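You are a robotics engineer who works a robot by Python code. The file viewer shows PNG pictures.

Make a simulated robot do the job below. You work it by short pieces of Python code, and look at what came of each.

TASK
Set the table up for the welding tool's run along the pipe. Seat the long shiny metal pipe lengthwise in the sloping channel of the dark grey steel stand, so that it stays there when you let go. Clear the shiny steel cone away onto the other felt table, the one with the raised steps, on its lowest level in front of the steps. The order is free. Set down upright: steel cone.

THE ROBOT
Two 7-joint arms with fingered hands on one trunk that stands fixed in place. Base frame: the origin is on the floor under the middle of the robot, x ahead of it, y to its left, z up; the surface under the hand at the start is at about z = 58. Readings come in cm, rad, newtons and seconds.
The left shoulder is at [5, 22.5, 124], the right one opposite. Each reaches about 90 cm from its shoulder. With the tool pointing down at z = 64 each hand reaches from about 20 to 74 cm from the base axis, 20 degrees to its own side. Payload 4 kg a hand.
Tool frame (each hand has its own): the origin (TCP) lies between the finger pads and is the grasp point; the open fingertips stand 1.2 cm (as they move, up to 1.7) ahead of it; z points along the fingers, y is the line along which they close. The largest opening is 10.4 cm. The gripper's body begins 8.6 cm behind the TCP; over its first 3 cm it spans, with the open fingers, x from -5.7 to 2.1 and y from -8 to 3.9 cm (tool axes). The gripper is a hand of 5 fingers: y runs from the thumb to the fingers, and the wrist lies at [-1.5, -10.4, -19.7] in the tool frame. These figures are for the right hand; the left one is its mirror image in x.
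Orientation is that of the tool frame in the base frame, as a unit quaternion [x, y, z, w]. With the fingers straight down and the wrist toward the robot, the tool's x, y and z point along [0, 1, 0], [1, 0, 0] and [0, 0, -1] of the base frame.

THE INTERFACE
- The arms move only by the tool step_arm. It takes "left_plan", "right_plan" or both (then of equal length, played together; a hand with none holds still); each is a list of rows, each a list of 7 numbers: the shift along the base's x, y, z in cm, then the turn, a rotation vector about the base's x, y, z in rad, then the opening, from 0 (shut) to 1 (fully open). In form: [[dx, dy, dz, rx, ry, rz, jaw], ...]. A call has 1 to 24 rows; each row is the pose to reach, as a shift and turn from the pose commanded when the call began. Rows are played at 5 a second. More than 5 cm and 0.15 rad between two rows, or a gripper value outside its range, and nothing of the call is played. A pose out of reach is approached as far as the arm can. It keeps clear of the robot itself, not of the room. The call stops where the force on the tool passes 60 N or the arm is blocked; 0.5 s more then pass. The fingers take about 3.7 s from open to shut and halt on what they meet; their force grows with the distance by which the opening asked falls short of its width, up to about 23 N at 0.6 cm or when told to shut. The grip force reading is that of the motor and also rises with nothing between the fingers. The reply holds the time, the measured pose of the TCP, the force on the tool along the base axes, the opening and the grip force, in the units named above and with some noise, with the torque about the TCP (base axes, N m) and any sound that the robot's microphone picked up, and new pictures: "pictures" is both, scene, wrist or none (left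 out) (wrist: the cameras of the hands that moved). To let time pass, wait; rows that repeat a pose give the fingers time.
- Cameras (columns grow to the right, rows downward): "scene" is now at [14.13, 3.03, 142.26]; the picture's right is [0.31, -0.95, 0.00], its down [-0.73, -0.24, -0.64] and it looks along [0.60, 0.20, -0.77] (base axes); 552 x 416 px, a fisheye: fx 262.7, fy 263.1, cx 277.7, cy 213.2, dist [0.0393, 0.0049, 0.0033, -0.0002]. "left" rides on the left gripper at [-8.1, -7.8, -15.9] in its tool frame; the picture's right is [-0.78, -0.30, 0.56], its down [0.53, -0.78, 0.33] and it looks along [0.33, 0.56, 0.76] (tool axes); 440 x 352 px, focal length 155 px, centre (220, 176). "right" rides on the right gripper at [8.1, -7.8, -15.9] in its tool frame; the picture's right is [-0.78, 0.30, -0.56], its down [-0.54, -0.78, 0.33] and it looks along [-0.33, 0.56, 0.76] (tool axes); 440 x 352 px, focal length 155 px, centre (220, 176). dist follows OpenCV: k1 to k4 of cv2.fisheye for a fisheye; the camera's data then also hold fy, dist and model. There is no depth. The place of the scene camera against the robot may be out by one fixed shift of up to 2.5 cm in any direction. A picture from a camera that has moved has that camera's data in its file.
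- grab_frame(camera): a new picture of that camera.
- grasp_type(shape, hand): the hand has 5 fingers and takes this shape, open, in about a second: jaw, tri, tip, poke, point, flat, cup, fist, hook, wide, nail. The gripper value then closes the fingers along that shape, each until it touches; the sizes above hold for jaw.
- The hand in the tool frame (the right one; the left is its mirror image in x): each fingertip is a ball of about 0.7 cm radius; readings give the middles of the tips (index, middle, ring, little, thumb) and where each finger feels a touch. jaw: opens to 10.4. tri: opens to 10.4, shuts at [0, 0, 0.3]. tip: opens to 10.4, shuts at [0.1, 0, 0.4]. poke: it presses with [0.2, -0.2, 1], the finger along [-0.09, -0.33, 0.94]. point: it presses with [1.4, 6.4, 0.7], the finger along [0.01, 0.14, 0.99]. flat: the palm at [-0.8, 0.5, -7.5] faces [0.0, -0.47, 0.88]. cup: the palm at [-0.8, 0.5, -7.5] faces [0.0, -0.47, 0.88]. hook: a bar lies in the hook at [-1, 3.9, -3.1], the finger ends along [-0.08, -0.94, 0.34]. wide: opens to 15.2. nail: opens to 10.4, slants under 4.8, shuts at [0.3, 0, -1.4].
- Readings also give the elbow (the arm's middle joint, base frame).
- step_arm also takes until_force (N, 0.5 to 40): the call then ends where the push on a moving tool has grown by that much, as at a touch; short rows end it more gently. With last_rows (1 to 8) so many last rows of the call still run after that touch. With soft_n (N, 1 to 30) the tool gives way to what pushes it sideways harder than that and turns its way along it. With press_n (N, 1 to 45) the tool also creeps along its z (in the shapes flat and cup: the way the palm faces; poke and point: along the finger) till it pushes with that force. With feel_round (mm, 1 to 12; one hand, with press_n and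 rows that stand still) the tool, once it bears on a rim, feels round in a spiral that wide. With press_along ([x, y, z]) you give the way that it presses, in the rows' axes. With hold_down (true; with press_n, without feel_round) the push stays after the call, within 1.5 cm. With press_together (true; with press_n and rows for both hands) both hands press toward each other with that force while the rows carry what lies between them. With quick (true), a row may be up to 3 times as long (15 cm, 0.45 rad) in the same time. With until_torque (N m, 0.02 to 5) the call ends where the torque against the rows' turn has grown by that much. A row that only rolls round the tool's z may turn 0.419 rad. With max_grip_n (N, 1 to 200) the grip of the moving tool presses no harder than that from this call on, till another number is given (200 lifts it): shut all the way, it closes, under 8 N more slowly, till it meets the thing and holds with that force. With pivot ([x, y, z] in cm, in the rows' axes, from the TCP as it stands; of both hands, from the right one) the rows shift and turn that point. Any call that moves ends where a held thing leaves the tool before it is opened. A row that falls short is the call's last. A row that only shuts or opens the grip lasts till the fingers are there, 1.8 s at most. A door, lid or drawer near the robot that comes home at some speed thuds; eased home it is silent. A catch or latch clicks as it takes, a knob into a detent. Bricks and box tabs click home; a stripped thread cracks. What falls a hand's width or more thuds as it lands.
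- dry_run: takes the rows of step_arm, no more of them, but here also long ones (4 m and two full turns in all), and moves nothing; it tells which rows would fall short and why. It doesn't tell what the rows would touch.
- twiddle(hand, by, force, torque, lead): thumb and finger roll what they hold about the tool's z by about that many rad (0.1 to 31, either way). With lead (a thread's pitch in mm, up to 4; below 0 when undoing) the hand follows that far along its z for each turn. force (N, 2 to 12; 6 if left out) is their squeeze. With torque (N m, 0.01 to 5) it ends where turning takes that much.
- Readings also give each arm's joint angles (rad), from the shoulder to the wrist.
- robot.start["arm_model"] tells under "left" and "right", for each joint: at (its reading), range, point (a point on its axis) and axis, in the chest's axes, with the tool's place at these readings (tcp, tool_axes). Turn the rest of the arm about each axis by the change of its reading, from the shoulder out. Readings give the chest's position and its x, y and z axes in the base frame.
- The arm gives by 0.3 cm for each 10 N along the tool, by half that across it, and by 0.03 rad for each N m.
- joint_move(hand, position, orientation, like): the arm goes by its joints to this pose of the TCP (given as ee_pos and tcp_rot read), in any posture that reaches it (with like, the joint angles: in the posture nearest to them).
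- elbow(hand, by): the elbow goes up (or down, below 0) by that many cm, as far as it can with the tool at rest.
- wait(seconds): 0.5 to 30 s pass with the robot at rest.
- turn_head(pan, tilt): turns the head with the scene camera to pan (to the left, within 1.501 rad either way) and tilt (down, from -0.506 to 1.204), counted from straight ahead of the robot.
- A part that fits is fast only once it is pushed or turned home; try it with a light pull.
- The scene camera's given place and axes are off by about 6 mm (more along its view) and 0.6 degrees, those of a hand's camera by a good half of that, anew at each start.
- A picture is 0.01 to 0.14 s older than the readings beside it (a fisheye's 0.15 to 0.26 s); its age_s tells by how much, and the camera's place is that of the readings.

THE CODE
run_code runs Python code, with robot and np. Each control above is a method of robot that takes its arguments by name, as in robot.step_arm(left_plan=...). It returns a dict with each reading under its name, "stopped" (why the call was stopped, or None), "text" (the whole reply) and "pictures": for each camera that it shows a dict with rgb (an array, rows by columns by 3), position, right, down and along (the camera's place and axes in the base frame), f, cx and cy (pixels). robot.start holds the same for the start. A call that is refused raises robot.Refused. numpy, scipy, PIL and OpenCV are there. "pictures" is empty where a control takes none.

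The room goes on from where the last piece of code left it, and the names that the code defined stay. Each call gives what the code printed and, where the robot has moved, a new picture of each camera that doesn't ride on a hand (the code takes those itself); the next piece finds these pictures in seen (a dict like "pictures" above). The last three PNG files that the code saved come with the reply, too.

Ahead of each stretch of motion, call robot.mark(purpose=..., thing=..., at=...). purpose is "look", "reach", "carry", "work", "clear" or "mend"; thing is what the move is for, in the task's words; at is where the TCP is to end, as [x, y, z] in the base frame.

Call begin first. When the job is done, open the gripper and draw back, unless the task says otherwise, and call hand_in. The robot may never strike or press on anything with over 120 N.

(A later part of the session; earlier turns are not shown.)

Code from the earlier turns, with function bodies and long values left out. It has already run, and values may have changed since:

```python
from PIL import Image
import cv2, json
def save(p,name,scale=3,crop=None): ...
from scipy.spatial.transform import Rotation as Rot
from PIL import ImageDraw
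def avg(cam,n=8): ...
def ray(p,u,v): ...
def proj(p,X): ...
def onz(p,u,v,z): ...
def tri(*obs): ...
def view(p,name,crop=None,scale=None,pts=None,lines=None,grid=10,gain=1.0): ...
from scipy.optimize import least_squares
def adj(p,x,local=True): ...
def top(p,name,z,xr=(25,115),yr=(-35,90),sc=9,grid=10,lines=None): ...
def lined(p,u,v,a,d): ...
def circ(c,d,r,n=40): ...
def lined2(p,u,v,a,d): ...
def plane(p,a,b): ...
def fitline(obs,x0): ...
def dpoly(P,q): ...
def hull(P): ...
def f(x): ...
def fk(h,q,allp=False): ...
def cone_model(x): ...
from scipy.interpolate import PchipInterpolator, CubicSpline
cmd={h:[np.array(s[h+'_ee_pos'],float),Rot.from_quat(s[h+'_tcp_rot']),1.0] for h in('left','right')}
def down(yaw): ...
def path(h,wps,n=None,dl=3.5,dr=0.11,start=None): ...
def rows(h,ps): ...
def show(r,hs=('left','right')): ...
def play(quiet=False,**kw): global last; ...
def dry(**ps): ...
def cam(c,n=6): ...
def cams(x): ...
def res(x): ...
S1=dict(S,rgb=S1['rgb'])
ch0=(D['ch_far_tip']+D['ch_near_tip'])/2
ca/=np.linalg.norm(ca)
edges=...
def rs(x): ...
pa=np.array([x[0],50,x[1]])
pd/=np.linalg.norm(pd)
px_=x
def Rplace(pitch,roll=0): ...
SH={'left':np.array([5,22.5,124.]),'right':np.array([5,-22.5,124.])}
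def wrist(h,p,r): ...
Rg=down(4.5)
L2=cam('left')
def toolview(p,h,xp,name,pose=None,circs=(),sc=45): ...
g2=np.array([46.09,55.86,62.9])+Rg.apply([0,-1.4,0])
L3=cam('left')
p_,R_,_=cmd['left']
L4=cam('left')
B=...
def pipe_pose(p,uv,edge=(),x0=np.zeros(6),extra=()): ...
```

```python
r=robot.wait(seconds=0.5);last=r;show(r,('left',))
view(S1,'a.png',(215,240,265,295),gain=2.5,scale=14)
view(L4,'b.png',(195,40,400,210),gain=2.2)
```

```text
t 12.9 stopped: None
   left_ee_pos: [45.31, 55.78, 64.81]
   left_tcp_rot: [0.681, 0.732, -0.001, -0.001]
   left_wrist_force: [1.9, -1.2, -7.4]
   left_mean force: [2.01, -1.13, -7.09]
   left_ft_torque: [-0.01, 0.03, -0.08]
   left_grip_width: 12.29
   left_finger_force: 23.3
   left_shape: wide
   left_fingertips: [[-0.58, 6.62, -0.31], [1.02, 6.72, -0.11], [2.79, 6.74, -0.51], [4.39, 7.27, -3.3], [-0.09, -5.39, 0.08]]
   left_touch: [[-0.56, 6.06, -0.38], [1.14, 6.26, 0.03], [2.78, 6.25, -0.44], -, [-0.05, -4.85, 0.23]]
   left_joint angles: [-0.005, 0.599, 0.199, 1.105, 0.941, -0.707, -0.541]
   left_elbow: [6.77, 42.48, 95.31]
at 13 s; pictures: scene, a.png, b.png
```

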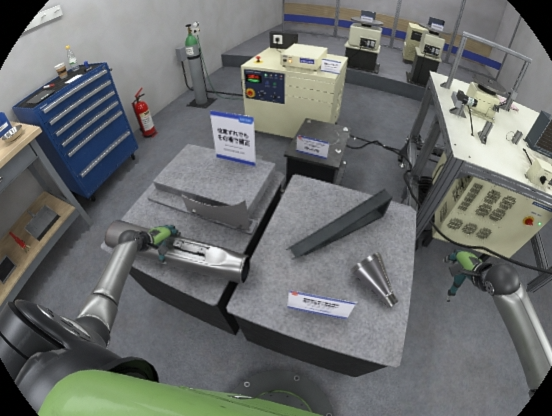

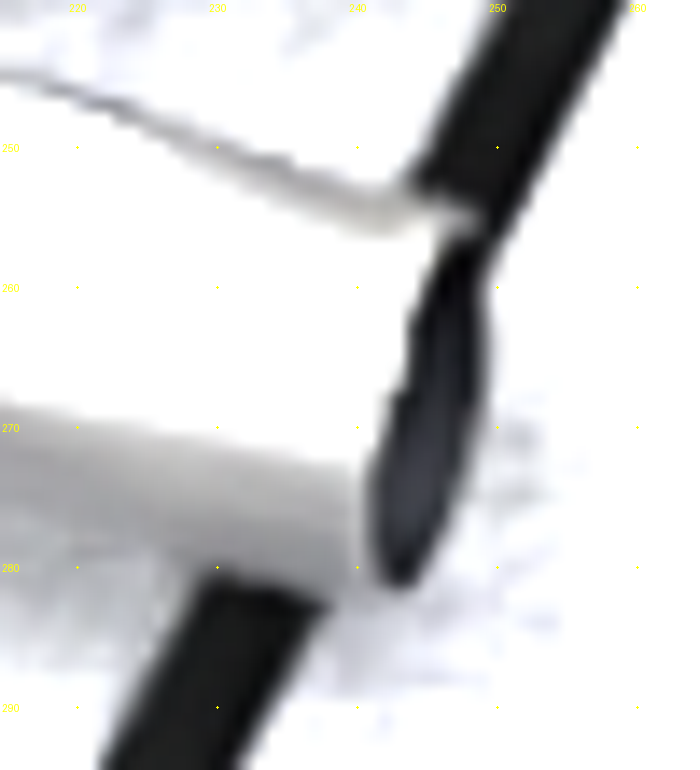

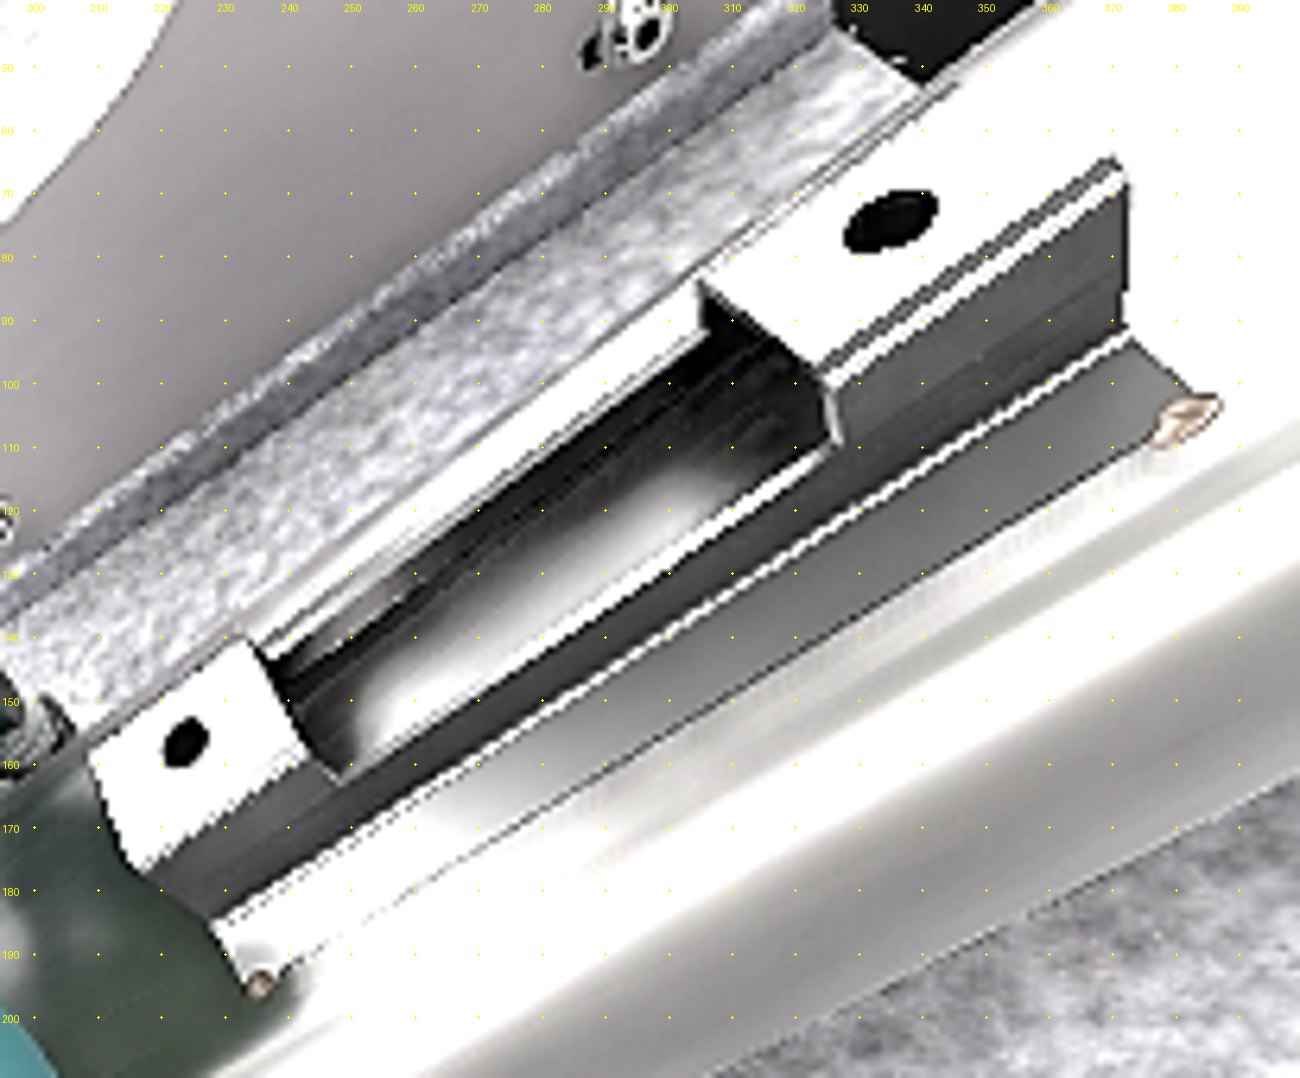

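```python
p_,R_,_=cmd['left']
r=play(left=path('left',[(p_+[0.2,-0.05,0.8],R_,0)],n=3))
L5=cam('left');view(L5,'b.png',(195,40,400,210))
print(proj(L5,list(B.values())))
```

```text
t 14.0 stopped: None
   left_ee_pos: [45.51, 55.89, 66.0]
   left_tcp_rot: [0.68, 0.733, 0.0, 0.0]
   left_wrist_force: [1.2, -0.8, -0.1]
   left_ft_torque: [0.05, -0.18, 0.0]
   left_grip_width: 12.07
   left_finger_force: 23.3
   left_shape: wide
   left_fingertips: [[-0.66, 6.47, -0.2], [1.13, 6.52, -0.04], [2.74, 6.52, -0.26], [4.39, 7.27, -3.3], [0.06, -5.05, 0.15]]
   left_touch: [[-0.67, 6.05, 0.02], [1.12, 6.13, 0.13], [2.78, 6.0, -0.09], -, [-0.01, -4.52, 0.33]]
   left_joint angles: [-0.014, 0.607, 0.206, 1.143, 0.925, -0.726, -0.506]
   left_elbow: [6.78, 42.74, 95.27]
   left joints allow a turn about the tool's z of: [1.047, -2.618]
[[229.7  163.06]
 [333.82  89.45]
 [240.77 198.82]
 [376.92 117.98]]
at 14 s; pictures: scene, b.png
```

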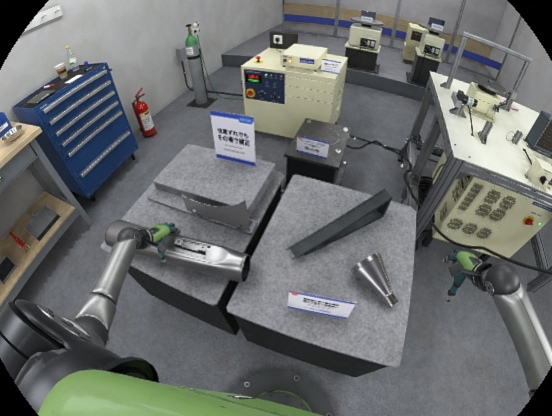

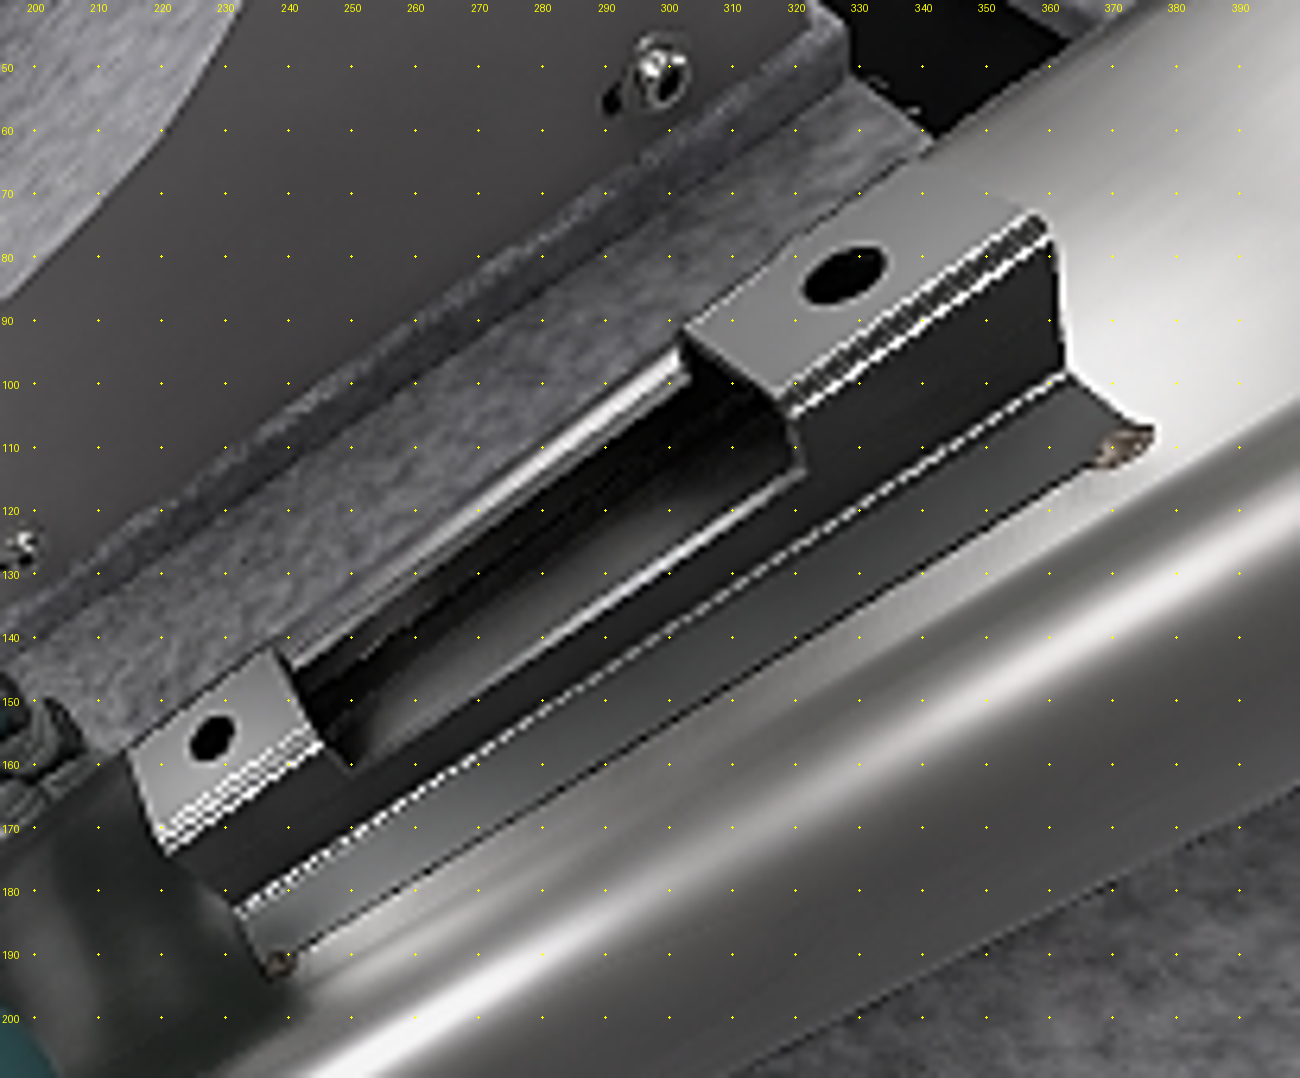

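```python
pipe_pose(L5,dict(hole1=(228,155.8),hole2=(327.7,83),w1=(238.3,191.5),w2=(371.7,109.8)))
robot.mark(purpose='mend',thing='long shiny metal pipe',at=[47.2,31,63.4])
p_,R_,_=cmd['left']
r=play(left=[(p_,R_,1.0),(p_+[0.2,0,1.2],R_,1.0),(p_+[0.4,-1,2.6],R_,1.0)])
L6=cam('left');view(L6,'b.png',(195,60,400,230),pts=list(B.values()))
print(proj(L6,list(B.values())))
```

```text
[ 0.54 -0.18 -0.18] [-1.28  4.35 -1.07] [-0.08 -0.12 -0.07 -0.08  0.15  0.07  0.03  0.11]
t 16.1 stopped: None
   left_ee_pos: [45.69, 54.73, 68.31]
   left_tcp_rot: [0.68, 0.733, -0.002, -0.002]
   left_wrist_force: [0.3, 0.3, -0.1]
   left_ft_torque: [-0.01, -0.03, 0.01]
   left_grip_width: 15.17
   left_finger_force: 0.1
   left_shape: wide
   left_fingertips: [[-0.59, 8.13, -1.4], [1.08, 8.32, -1.29], [2.85, 8.23, -1.65], [4.49, 7.55, -3.56], [-0.02, -8.3, -1.54]]
   left_joint angles: [-0.047, 0.616, 0.218, 1.255, 0.864, -0.782, -0.403]
   left_elbow: [5.28, 42.89, 95.82]
   left joints allow a turn about the tool's z of: [1.222, -2.793]
[[233.41 178.  ]
 [321.83 119.99]
 [242.89 208.49]
 [357.62 144.27]]
at 16 s; pictures: scene, b.png
```

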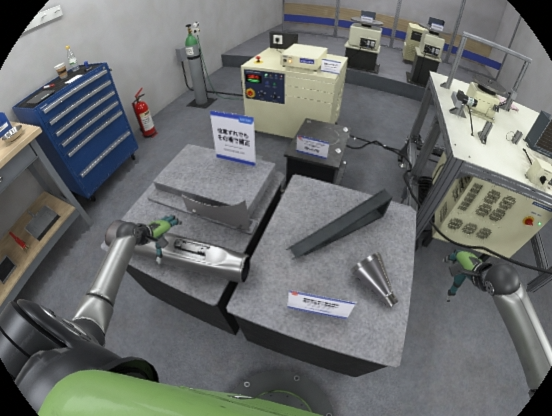

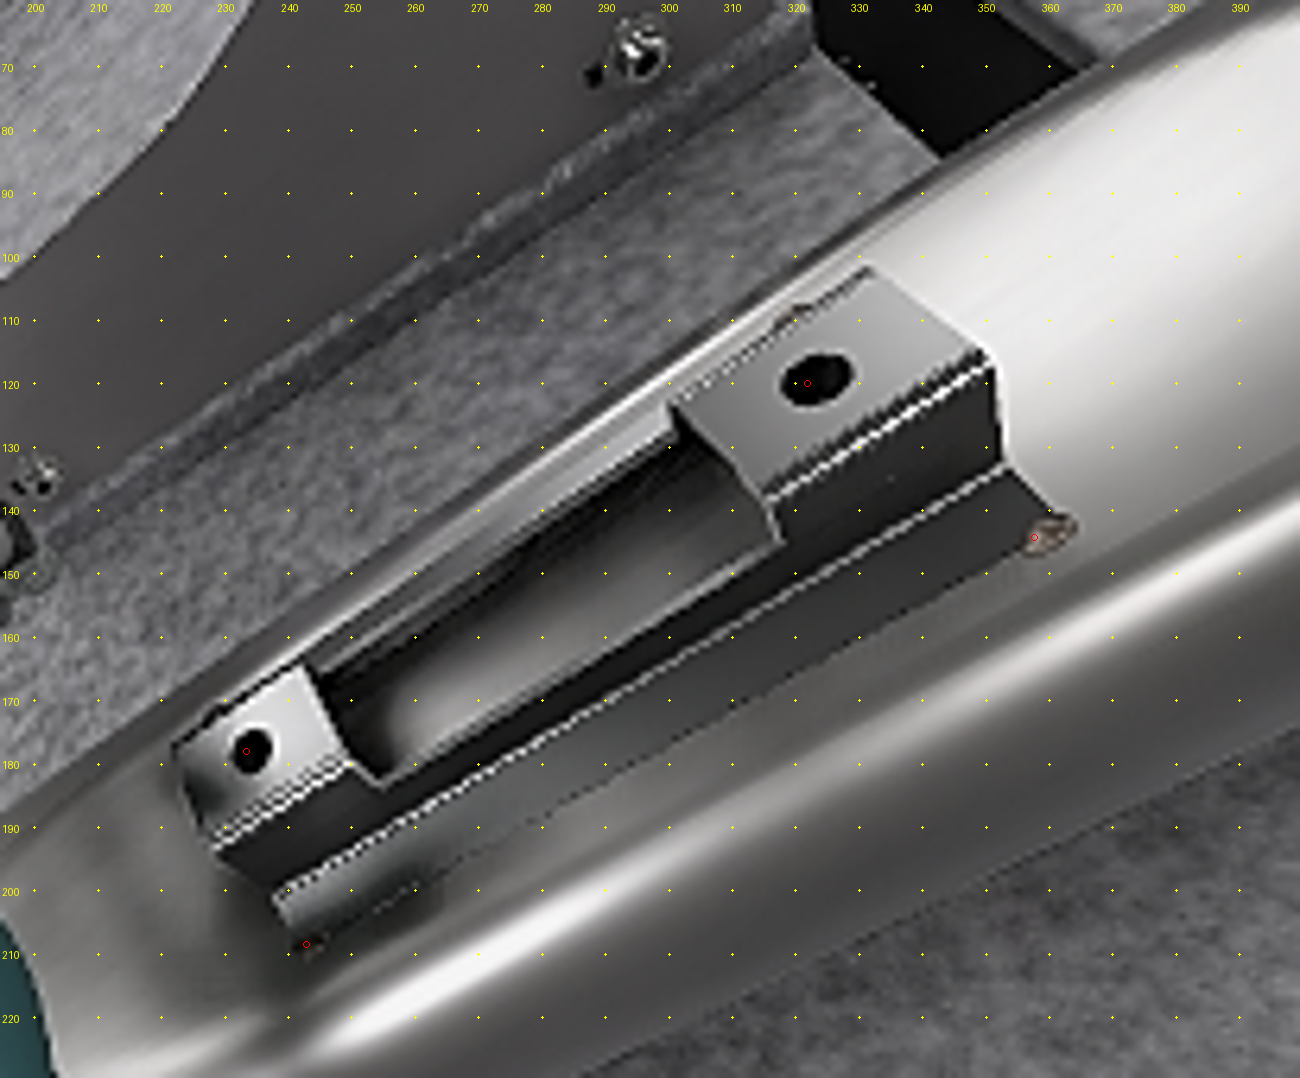

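```python
def Rpipe(d,phi):
    # d: unit vector from wide end to narrow end; phi: roll with the fingers lower
    e=np.cross([0,0,1],d);e/=np.linalg.norm(e)
    return Rot.from_rotvec(-d*np.radians(phi))*Rot.from_matrix(np.c_[-d,e,np.cross(-d,e)])
def grip_pose(E,d,phi,back=4.0,c=(0,0.8,-0.6)):
    Rr=Rpipe(d,phi);return E-d*back-Rr.apply(c),Rr
E0=pa-pd*23;E0[2]=63.45;T0=pa+pd*34.5;T0[2]=64.15;LP=np.linalg.norm(E0-T0);d0=(E0-T0)/LP
gp,gR=grip_pose(E0,d0,33);print(gp,gR.as_matrix().T,wrist('left',gp,gR))
def tractrix(Es,T):
    out=[];Ep=Es[0]
    for E in Es:
        for u in np.linspace(0,1,11)[1:]:
            Ei=Ep+(E-Ep)*u;h=np.sqrt(LP**2-(Ei[2]-T[2])**2);v=(T-Ei)[:2];T=np.r_[Ei[:2]+v/np.linalg.norm(v)*h,T[2]]
        out.append(T);Ep=E
    return np.array(out)
for se in(5,7,9):
    Ef=ch0+ca*se+[0,0,4.7]
    W_=np.array([E0+[0,0,3],[48.5,20,67.5],[53,14.5,68],Ef+[0,0,2]]);Tt=np.r_[0,np.cumsum(np.linalg.norm(np.diff(W_,axis=0),axis=1))]
    Es=CubicSpline(Tt,W_,bc_type='natural')(np.linspace(0,Tt[-1],20));Ts=tractrix(Es,T0)
    d=(Ef-Ts[-1]);d/=np.linalg.norm(d);q=np.array([65.5,32.5])-Ef[:2]
    print(se,Ef,Ts[-1],np.degrees(np.arctan2(d[1],d[0])),'clear',abs(d[0]*q[1]-d[1]*q[0])-5.4,[round(np.linalg.norm(wrist('left',*grip_pose(Ef,d,ph))-SH['left']),1) for ph in(20,25,30,33)])
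hp=gp-gR.apply([0,0,6])
wp=[([46.8,46,70],Rpipe(d0,10),1),(hp+[0,0.5,0],gR,1),(gp-gR.apply([0,0,2]),gR,1)]
ps=path('left',wp,dl=3);dry(left=ps+[(gp,gR,1)]);print(len(ps))
```

```text
[47.06 30.98 63.43] [[-0.08  1.    0.01]
 [ 0.84  0.07 -0.54]
 [-0.54 -0.03 -0.84]] [48.96 32.37 85.63]
5 [64.14 11.92 65.55] [46.05 66.39 64.15] -71.62380643560891 clear 2.3745643756672816 [np.float64(65.2), np.float64(66.5), np.float64(67.9), np.float64(68.8)]
7 [65.52 10.56 66.05] [46.51 64.68 64.15] -70.646422566436 clear 1.8469498746546158 [np.float64(66.1), np.float64(67.4), np.float64(68.8), np.float64(69.7)]
9 [66.9   9.2  66.55] [47.01 62.97 64.15] -69.6972514029487 clear 1.3653116734253672 [np.float64(67.0), np.float64(68.3), np.float64(69.7), np.float64(70.6)]
every row is in reach
left fingertips at the last pose, as now bent (base frame): [[54.8, 31.1, 60.2], [54.7, 32.8, 60.1], [54.8, 34.6, 60.4], [55.0, 36.3, 62.4], [41.0, 30.6, 69.3]]
10
at 16 s; pictures: scene
```

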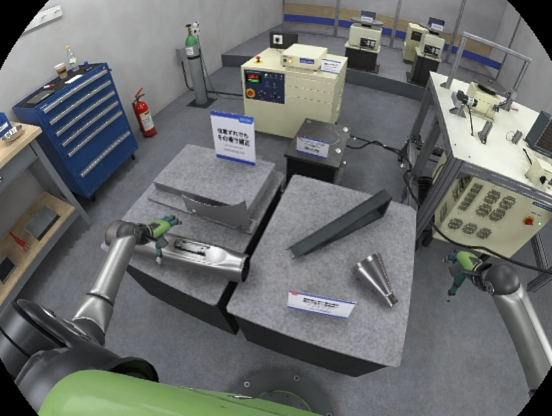

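```python
gp,gR=grip_pose(E0,d0,32);hp=gp-gR.apply([0,0,6])
robot.mark(purpose='reach',thing='long shiny metal pipe',at=list(map(float,gp)))
wp=[([46.8,46,70],Rpipe(d0,10),1),(hp+[0,0.5,0],gR,1),(gp-gR.apply([0,0,1.8]),gR,1)]
r=play(left=path('left',wp,dl=3),quiet=True);print(r['stopped'],r['left_wrist_force'])
L7=cam('left');view(L7,'a.png',grid=20,scale=2.5,lines=[circ(pa+pd*t,pd,px_[4]+px_[5]*t) for t in(-23,-19)])
r=play(left=path('left',[(gp,gR,1)],n=3),until_force=4)
L8=cam('left');toolview(L8,'left',0,'b.png',circs=[(.8,-.6,5.12)],sc=35)
```

```text
None [-0.4, 0.8, 0.6]
t 19.7 stopped: None
   left_ee_pos: [47.08, 31.21, 63.49]
   left_tcp_rot: [0.652, 0.706, -0.2, -0.192]
   left_wrist_force: [0.1, 0.4, -0.3]
   left_ft_torque: [-0.03, 0.0, -0.02]
   left_grip_width: 15.17
   left_finger_force: 0.0
   left_shape: wide
   left_fingertips: [[-0.59, 8.13, -1.4], [1.08, 8.32, -1.29], [2.85, 8.23, -1.65], [4.49, 7.55, -3.56], [-0.02, -8.3, -1.54]]
   left_joint angles: [0.286, 0.326, -0.195, 1.169, 0.349, -1.332, 0.126]
   left_elbow: [16.08, 33.42, 92.99]
   left joints allow a turn about the tool's z of: [1.047, -1.571]
at 20 s; pictures: scene, a.png, b.png
```

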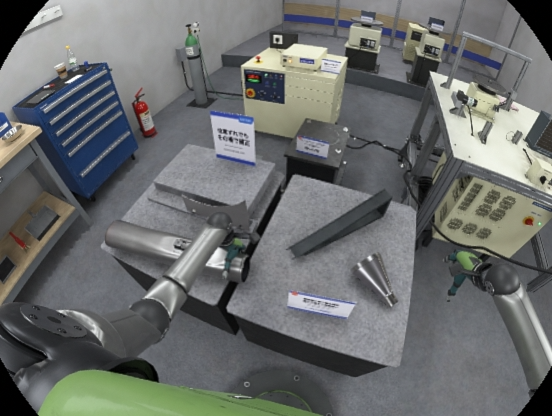

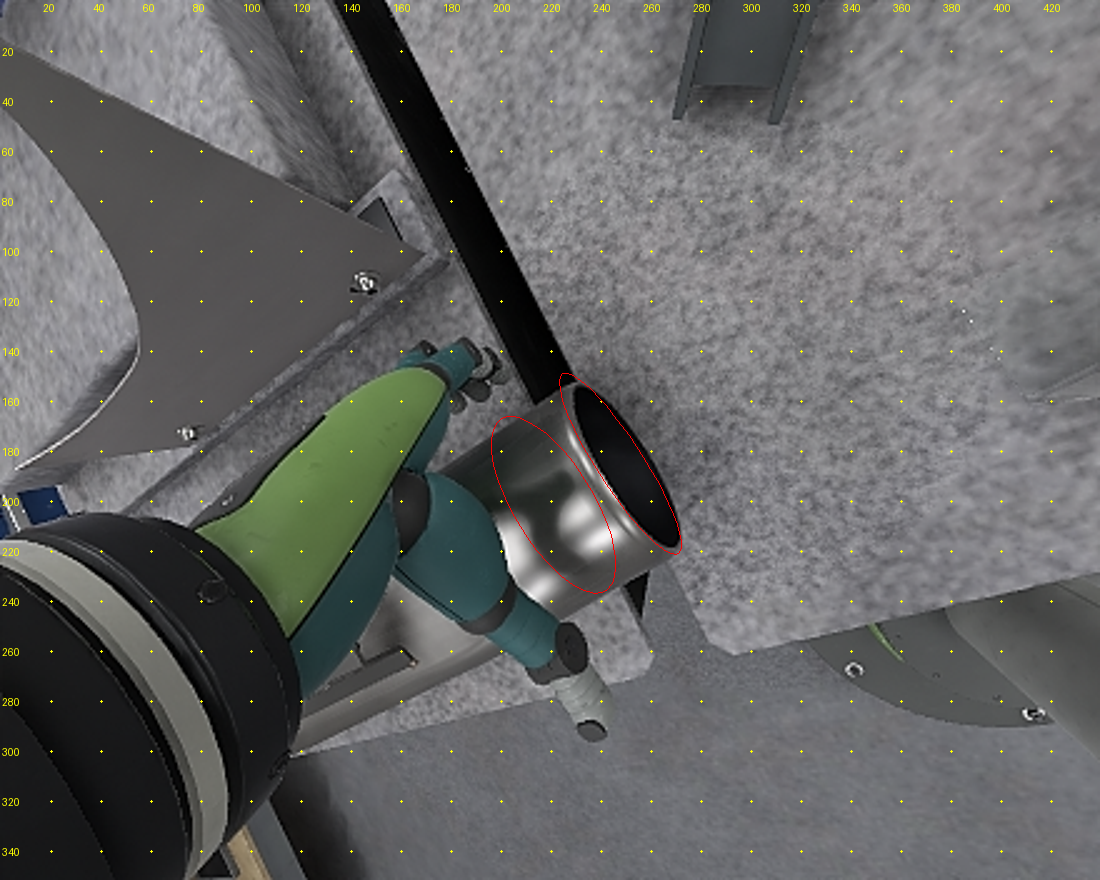

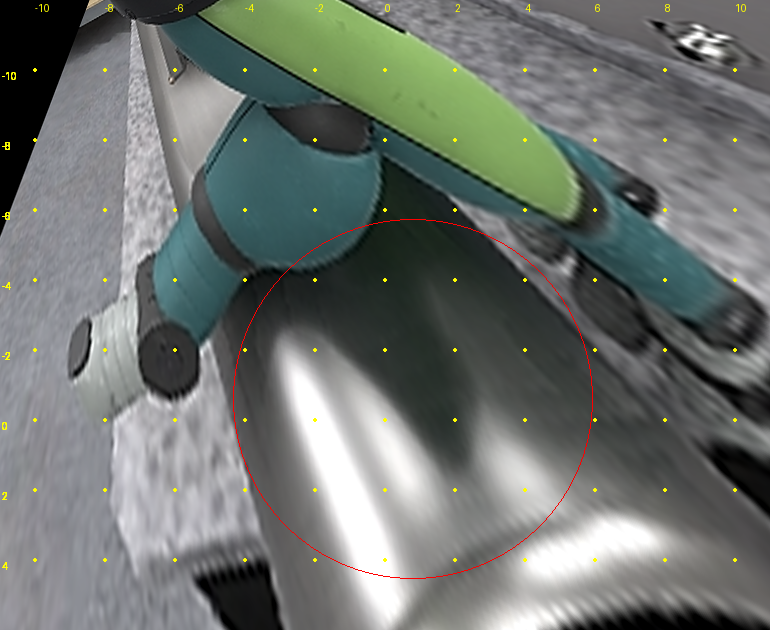

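```python
r=play(left=[(gp,gR,0.0)]*2)
robot.mark(purpose='carry',thing='long shiny metal pipe',at=[62.5,14.7,66])
def pose_ET(E,T,phi):
    d=(E-T)/np.linalg.norm(E-T);return (*grip_pose(E,d,phi),0.0)
r=play(left=[pose_ET(E0+[0,0,z],T0,32) for z in(.2,.45,.7,1.0,1.3,1.6)])
L9=cam('left');view(L9,'a.png',(190,110,310,240),lines=[circ(pa+pd*t,pd,px_[4]+px_[5]*t) for t in(-23,)],scale=6);view(L8,'b.png',(190,110,310,240),lines=[circ(pa+pd*t,pd,px_[4]+px_[5]*t) for t in(-23,)],scale=6)
```

```text
t 22.3 stopped: None
   left_ee_pos: [47.42, 31.1, 63.65]
   left_tcp_rot: [0.654, 0.706, -0.197, -0.188]
   left_wrist_force: [5.5, 0.4, 2.7]
   left_mean force: [2.12, 0.34, 0.78]
   left_ft_torque: [-0.09, -0.13, -0.15]
   left_grip_width: 10.62
   left_finger_force: 23.0
   left_shape: wide
   left_fingertips: [[-0.64, 5.97, 0.21], [1.14, 5.71, 0.43], [2.8, 5.69, -0.01], [4.33, 5.41, -1.81], [-0.11, -5.9, 0.15]]
   left_touch: [[-0.73, 4.53, -1.85], [1.13, 5.19, 0.44], [2.82, 5.22, -0.05], [4.29, 4.72, -1.99], [-0.09, -5.29, -1.21]]
   left_joint angles: [0.29, 0.328, -0.195, 1.173, 0.351, -1.33, 0.122]
   left_elbow: [16.11, 33.42, 92.58]
   left joints allow a turn about the tool's z of: [1.047, -1.571]
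t 23.9 stopped: None
   left_ee_pos: [46.92, 31.19, 64.69]
   left_tcp_rot: [0.653, 0.704, -0.213, -0.182]
   left_wrist_force: [-0.7, 1.1, -12.6]
   left_ft_torque: [-0.04, 0.11, 0.07]
   left_grip_width: 9.71
   left_finger_force: 22.7
   left_shape: wide
   left_fingertips: [[-0.6, 6.05, 0.28], [1.1, 5.89, 0.38], [2.86, 5.86, -0.01], [4.28, 5.73, -1.92], [0.12, -5.79, 0.06]]
   left_touch: [[-0.67, 4.87, -1.65], [1.18, 5.42, 0.34], [2.84, 5.5, -0.03], -, [-0.03, -4.89, -1.87]]
   left_joint angles: [0.278, 0.339, -0.175, 1.211, 0.386, -1.37, 0.119]
   left_elbow: [15.98, 33.86, 92.66]
   left joints allow a turn about the tool's z of: [1.222, -1.571]
at 24 s; pictures: scene, a.png, b.png
```

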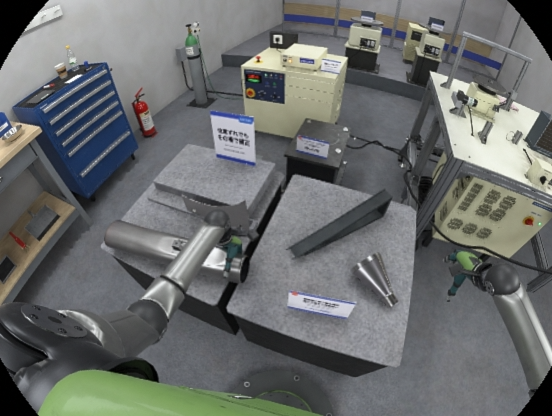

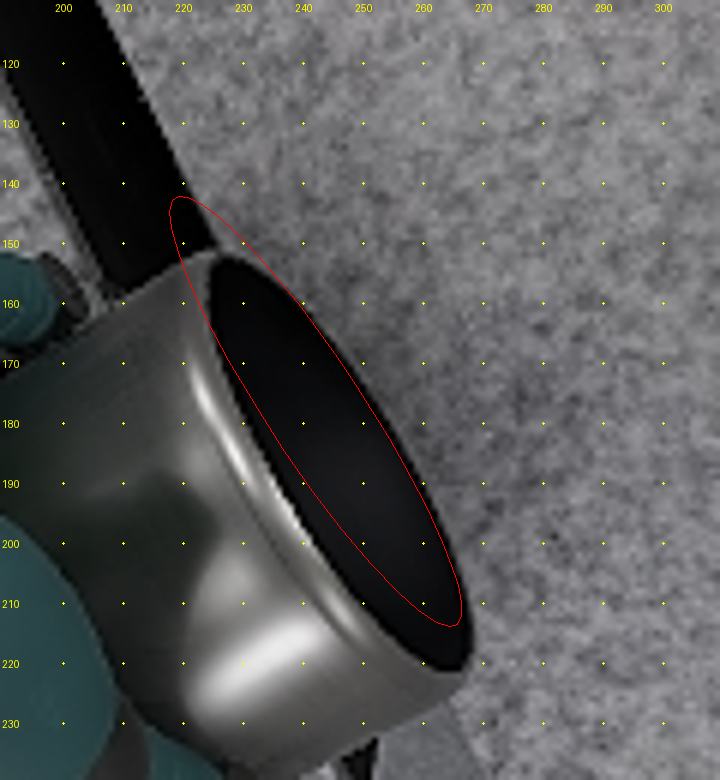

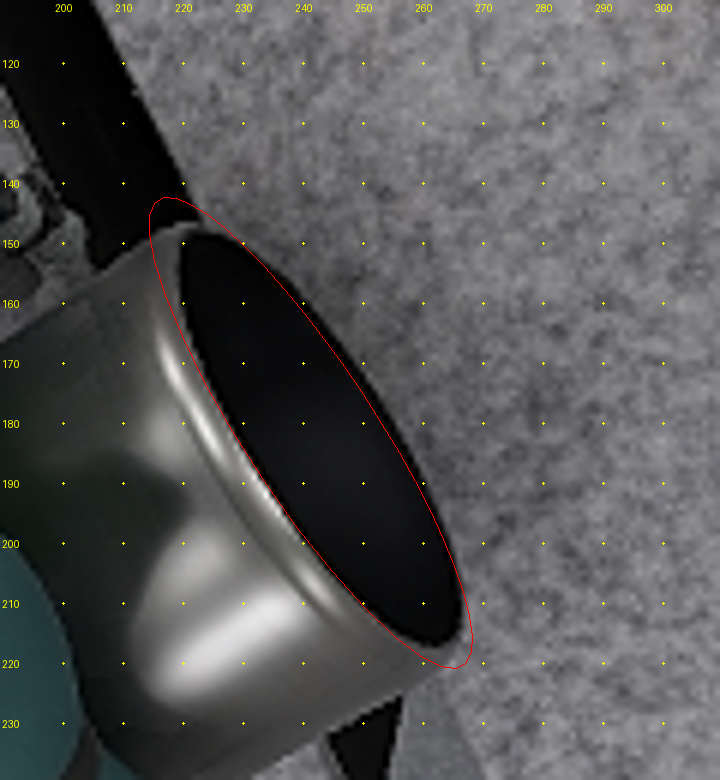

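```python
def mouth(p,Eg,dg,rm=None,free_d=False,thr=None):
    g=cv2.resize(np.asarray(p['rgb'],np.float32).mean(2),None,fx=4,fy=4,interpolation=cv2.INTER_LINEAR)
    u,v=proj(p,Eg)[0];iu,iv=int(u*4),int(v*4)
    m=(g<(thr or 34)).astype(np.uint8);m=cv2.morphologyEx(m,cv2.MORPH_OPEN,np.ones((5,5),np.uint8))
    n,lab=cv2.connectedComponents(m);c=max(cv2.findContours((lab==lab[iv,iu]).astype(np.uint8),cv2.RETR_EXTERNAL,cv2.CHAIN_APPROX_NONE)[0],key=len)[::8,0]
    rays=np.array([ray(p,*((q+.5)/4-.5)) for q in c])
    def f(x):
        if rm is None: E=Eg+np.array([x[0],x[1],0]);r_=x[2]
        else: E=Eg+x[:3];r_=rm
        d=dg+np.array([x[3],0,x[4]]) if free_d else dg;d=d/np.linalg.norm(d)
        P=hull(proj(p,circ(E,d,r_,90)))
        return [cv2.pointPolygonTest(P.astype(np.float32),tuple(map(float,(q+.5)/4-.5)),True) for q in c]
    o=least_squares(f,np.array([.01,.01,4.5 if rm is None else .01]+([.01,.01] if free_d else [])),loss='soft_l1',jac=lambda x:np.array([(np.array(f(x+e*1e-2))-f(x-e*1e-2))/2e-2 for e in np.eye(len(x))]).T)
    return o.x,np.sqrt(np.mean(o.fun**2))
print(mouth(L7,E0,d0),mouth(L8,E0,d0))
rm=mouth(L8,E0,d0)[0][2]
for p in(L7,L8,L9):print(mouth(p,E0,d0,rm))
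```

```text
(array([-0.46, -0.14,  4.97]), np.float64(1.1641725776737393)) (array([-0.27, -0.04,  4.96]), np.float64(1.3463983391564287))
(array([-0.45, -0.15,  0.04]), np.float64(1.1679036169151928))
(array([-0.27, -0.04,  0.  ]), np.float64(1.3465711205891693))
(array([-1.08, -0.33,  2.08]), np.float64(1.5821387880807203))
at 24 s; pictures: none, as the robot has not moved
```

```python
for p in (L8,L9):
    g=p['rgb'].mean(2);print(g[185,222:268:2].round(0))
for thr in(26,28,30):
    rm=mouth(L8,E0,d0,thr=thr)[0][2];print(thr,rm)
    for p in(L7,L8,L9):print(mouth(p,E0,d0,rm,thr=thr))
S3=cam('scene');view(S3,'a.png',(95,205,275,300),lines=[circ(pa+pd*t,pd,px_[4]+px_[5]*t) for t in(-23,34.5)])
```

```text
[125. 102. 198. 127. 140.  11.  18.  19.  22.  23.  24.  27.  27.  26.  26.  24.  20.  15.  46.  84.  78.  87.  80.]
[134. 135. 106. 220. 152. 120.   3.  17.  18.  20.  22.  23.  25.  24.  25.  24.  21.  10.  90.  66.  75.  88.  89.]
26 4.926321238071175
(array([-0.39, -0.15,  0.05]), np.float64(1.0860752925745698))
(array([-0.27, -0.03, -0.  ]), np.float64(1.3207918529968357))
(array([-1.07, -0.31,  2.03]), np.float64(1.5317403112076544))
28 4.945657257596963
(array([-0.39, -0.14,  0.01]), np.float64(1.142101720520142))
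(array([-0.3 , -0.03, -0.  ]), np.float64(1.3370783453335897))
(array([-1.08, -0.29,  1.94]), np.float64(1.5281462441924802))
30 4.960427466085544
(array([-0.41, -0.14, -0.01]), np.float64(1.1158630671782843))
(array([-0.3 , -0.03,  0.  ]), np.float64(1.3384605803960439))
(array([-1.07, -0.31,  2.  ]), np.float64(1.5625379121113925))
at 24 s; pictures: a.png
```

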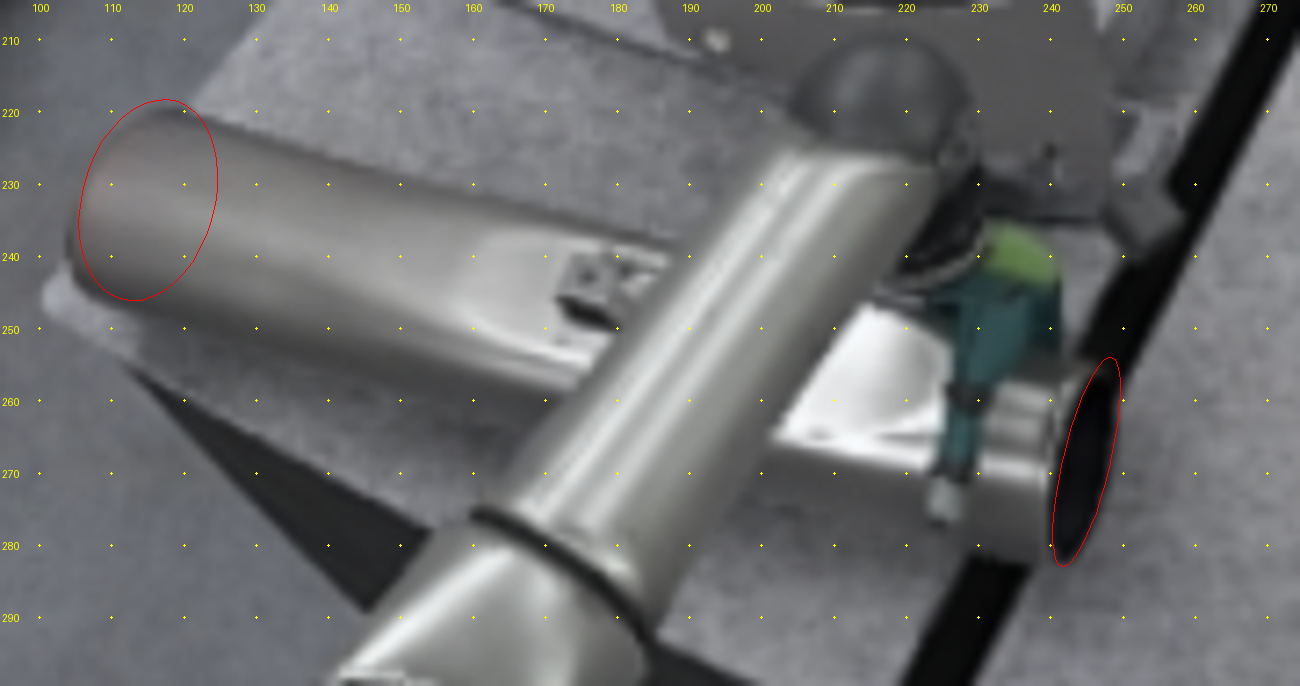

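```python
rm=4.95
def tcp(h): return np.array(last[h+'_ee_pos']),Rot.from_quat(last[h+'_tcp_rot'])
def track(p):
    P,Rr=tcp('left');Eg=P+Rr.apply([-4,0.3,-1]);x,e=mouth(p,Eg,Rr.apply([-1,0,0]),rm)
    print('mouth',Eg+x,'in tool',Rr.inv().apply(Eg+x-P),round(e,2));return Eg+x
track(L9)
Ef=ch0+ca*6.5+[0,0,4.7]
W_=np.array([E0+[0,0,1.6],[48.7,20,67],[53.5,14.3,68],Ef+[0,0,2]]);Tt=np.r_[0,np.cumsum(np.linalg.norm(np.diff(W_,axis=0),axis=1))]
Es=CubicSpline(Tt,W_,bc_type='natural')(np.linspace(0,Tt[-1],25));Ts=tractrix(Es,T0);phs=np.interp(np.arange(25),[0,12,24],[32,32,25])
PS=[pose_ET(E,T,ph) for E,T,ph in zip(Es,Ts,phs)]
dry(left=PS[1:])
r=play(left=PS[1:7])
L10=cam('left');track(L10);view(L10,'a.png',grid=20,scale=2.5)
```

```text
mouth [47.15 27.12 63.69] in tool [-4.05  0.5   0.97] 1.06
every row is in reach
left fingertips at the last pose, as now bent (base frame): [[68.4, 15.5, 64.8], [67.6, 17.0, 64.6], [67.2, 18.7, 64.8], [67.3, 20.4, 66.5], [58.0, 13.0, 69.9]]
t 25.6 stopped: stopped in row 6 (left hand): the held thing left the tool; the commanded pose is now the measured one
   left_ee_pos: [47.68, 24.86, 66.65]
   left_tcp_rot: [0.66, 0.699, -0.217, -0.171]
   left_wrist_force: [-0.1, 0.3, -0.6]
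   left_ft_torque: [0.02, -0.03, -0.01]
   left_grip_width: 2.54
   left_finger_force: 0.1
   left_shape: wide
   left_fingertips: [[-0.56, 1.59, 0.31], [1.16, 2.01, 0.39], [2.73, 4.77, 0.04], [4.27, 4.95, -1.48], [-0.14, -1.03, 0.02]]
   left_joint angles: [0.279, 0.265, -0.22, 1.306, 0.339, -1.44, 0.206]
   left_elbow: [16.43, 31.42, 91.85]
   left joints allow a turn about the tool's z of: [1.396, -1.745]
   stopped in row 6 (left hand): the held thing left the tool; the commanded pose is now the measured one
Traceback (most recent call last):
  File "code28", line 5, in track
    P,Rr=tcp('left');Eg=P+Rr.apply([-4,0.3,-1]);x,e=mouth(p,Eg,Rr.apply([-1,0,0]),rm)
                                                    ~~~~~^^^^^^^^^^^^^^^^^^^^^^^^^^^^
  File "code26", line 14, in mouth
    o=least_squares(f,np.array([.01,.01,4.5 if rm is None else .01]+([.01,.01] if free_d else [])),loss='soft_l1',jac=lambda x:np.array([(np.array(f(x+e*1e-2))-f(x-e*1e-2))/2e-2 for e in np.eye(len(x))]).T)
  File "code26", line 12, in f
    P=hull(proj(p,circ(E,d,r_,90)))
  File "code8", line 11, in hull
    def hull(P): h=ConvexHull(P).vertices;return P[np.r_[h,h[0]]]
                   ~~~~~~~~~~^^^
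ValueError: Points cannot contain NaN
at 26 s; pictures: scene
```

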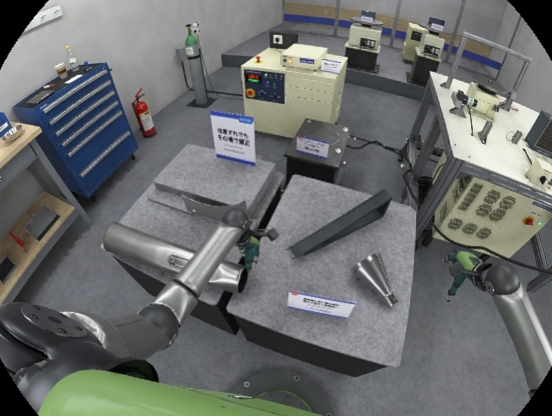

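```python
S4=cam('scene');view(S4,'a.png',(90,200,280,325),lines=[circ(pa+pd*t,pd,px_[4]+px_[5]*t) for t in(-23,34.5)])
view(L10,'b.png',grid=20,scale=2.8,lines=[circ(pa+pd*t,pd,px_[4]+px_[5]*t) for t in(-23,)])
```

```text
at 27 s; pictures: a.png, b.png
```

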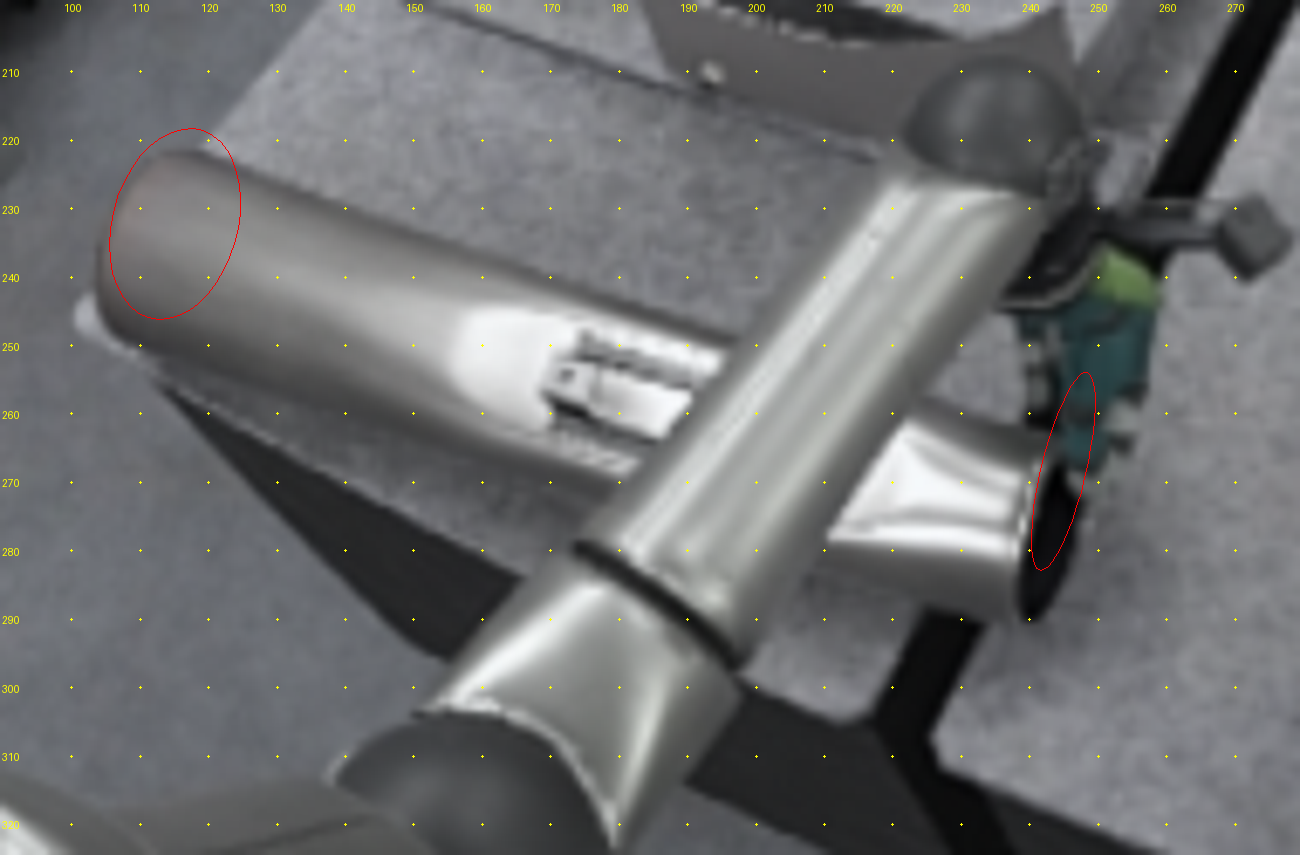

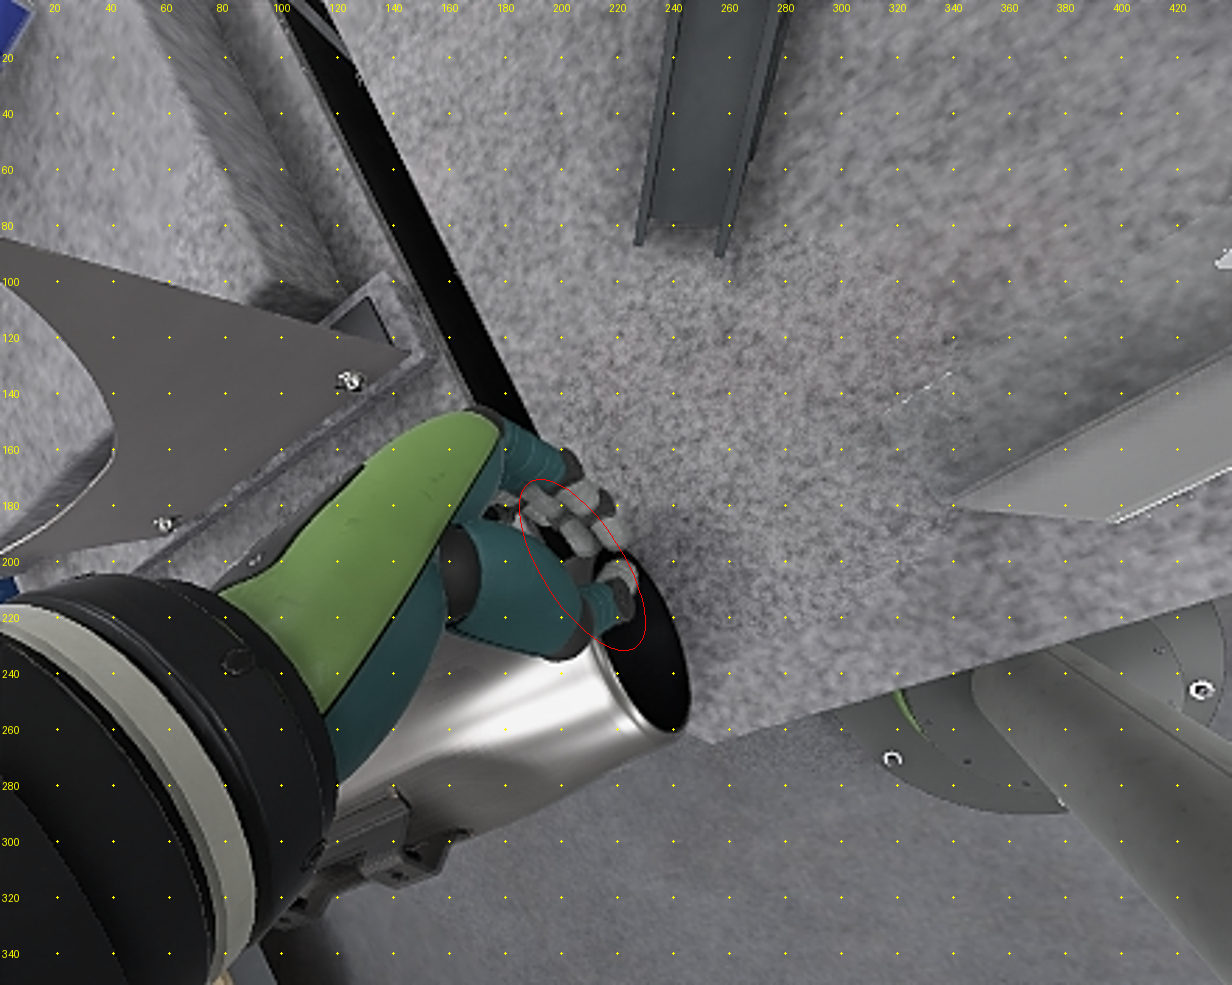

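```python
S5=cam('scene');L11=cam('left');print(np.abs(S5['rgb']-S4['rgb'])[220:295,100:250].mean(),np.abs(S5['rgb']-S4['rgb'])[220:295,100:250].max())
def endview(p,E,d,name,sc=40):
    e=np.cross([0,0,1],d);e/=np.linalg.norm(e);n=np.cross(d,e)
    a=np.arange(-8,8,1/sc);A,Bv=np.meshgrid(a,-a)
    uv=proj(p,E+np.outer(A.ravel(),e)+np.outer(Bv.ravel(),n)).reshape(*A.shape,2).astype(np.float32)
    im=Image.fromarray(cv2.remap(np.clip(p['rgb']*3,0,255).astype(np.uint8),uv[...,0],uv[...,1],cv2.INTER_CUBIC));dd=ImageDraw.Draw(im);dd.ellipse((3*sc,3*sc,13*sc,13*sc),outline=(255,0,0));return im
ims=[endview(L7,E0,d0,''),endview(L8,E0,d0,'')];im=Image.new('RGB',(1280,640));im.paste(ims[0],(0,0));im.paste(ims[1],(640,0));im.save('a.png')
view(L11,'b.png',(100,170,270,340),gain=2.5)
def fit_pipe(obs,E,T,zE=None,zT=None):
    def f(x):
        E_=np.array([x[0],E[1],x[2]]);T_=np.array([x[1],T[1],x[3]]);d=(T_-E_)/np.linalg.norm(T_-E_);r=[]
        for p,Ed in obs:
            for u,v in Ed:
                e,t=lined2(p,u,v,E_,d);r.append(abs(e)-5.06-0.0143*t)
        return r+[(x[2]-E[2])*3,(x[3]-T[2])*3]
    o=least_squares(f,[E[0],T[0],E[2],T[2]]);print(o.x,o.fun);return o.x
fit_pipe([(S5,[(120,222),(140,229),(160,236.5),(195,248.5),(226,258),(238,262),(112,251.5),(140,260.5),(175,271),(210,284.5),(230,289)]),(L11,[(235,263),(200,282),(170,298)])],E0,T0)
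fit_pipe([edges[1]],E0,T0)
```

```text
0.34734320987654316 1.8333333333333428
[44.32 42.37 63.59 64.18] [ 0.13  0.24  0.07 -0.01  0.11  0.    0.6  -0.12 -0.84 -0.19 -0.72  0.26  0.65  1.    0.43  0.09]
[48.32 43.86 63.45 64.15] [-0.16 -0.05 -0.11  0.12  0.28 -0.14 -0.1  -0.06 -0.07 -0.1  -0.03  0.14  0.06 -0.09 -0.   -0.01]
at 27 s; pictures: a.png, b.png
```

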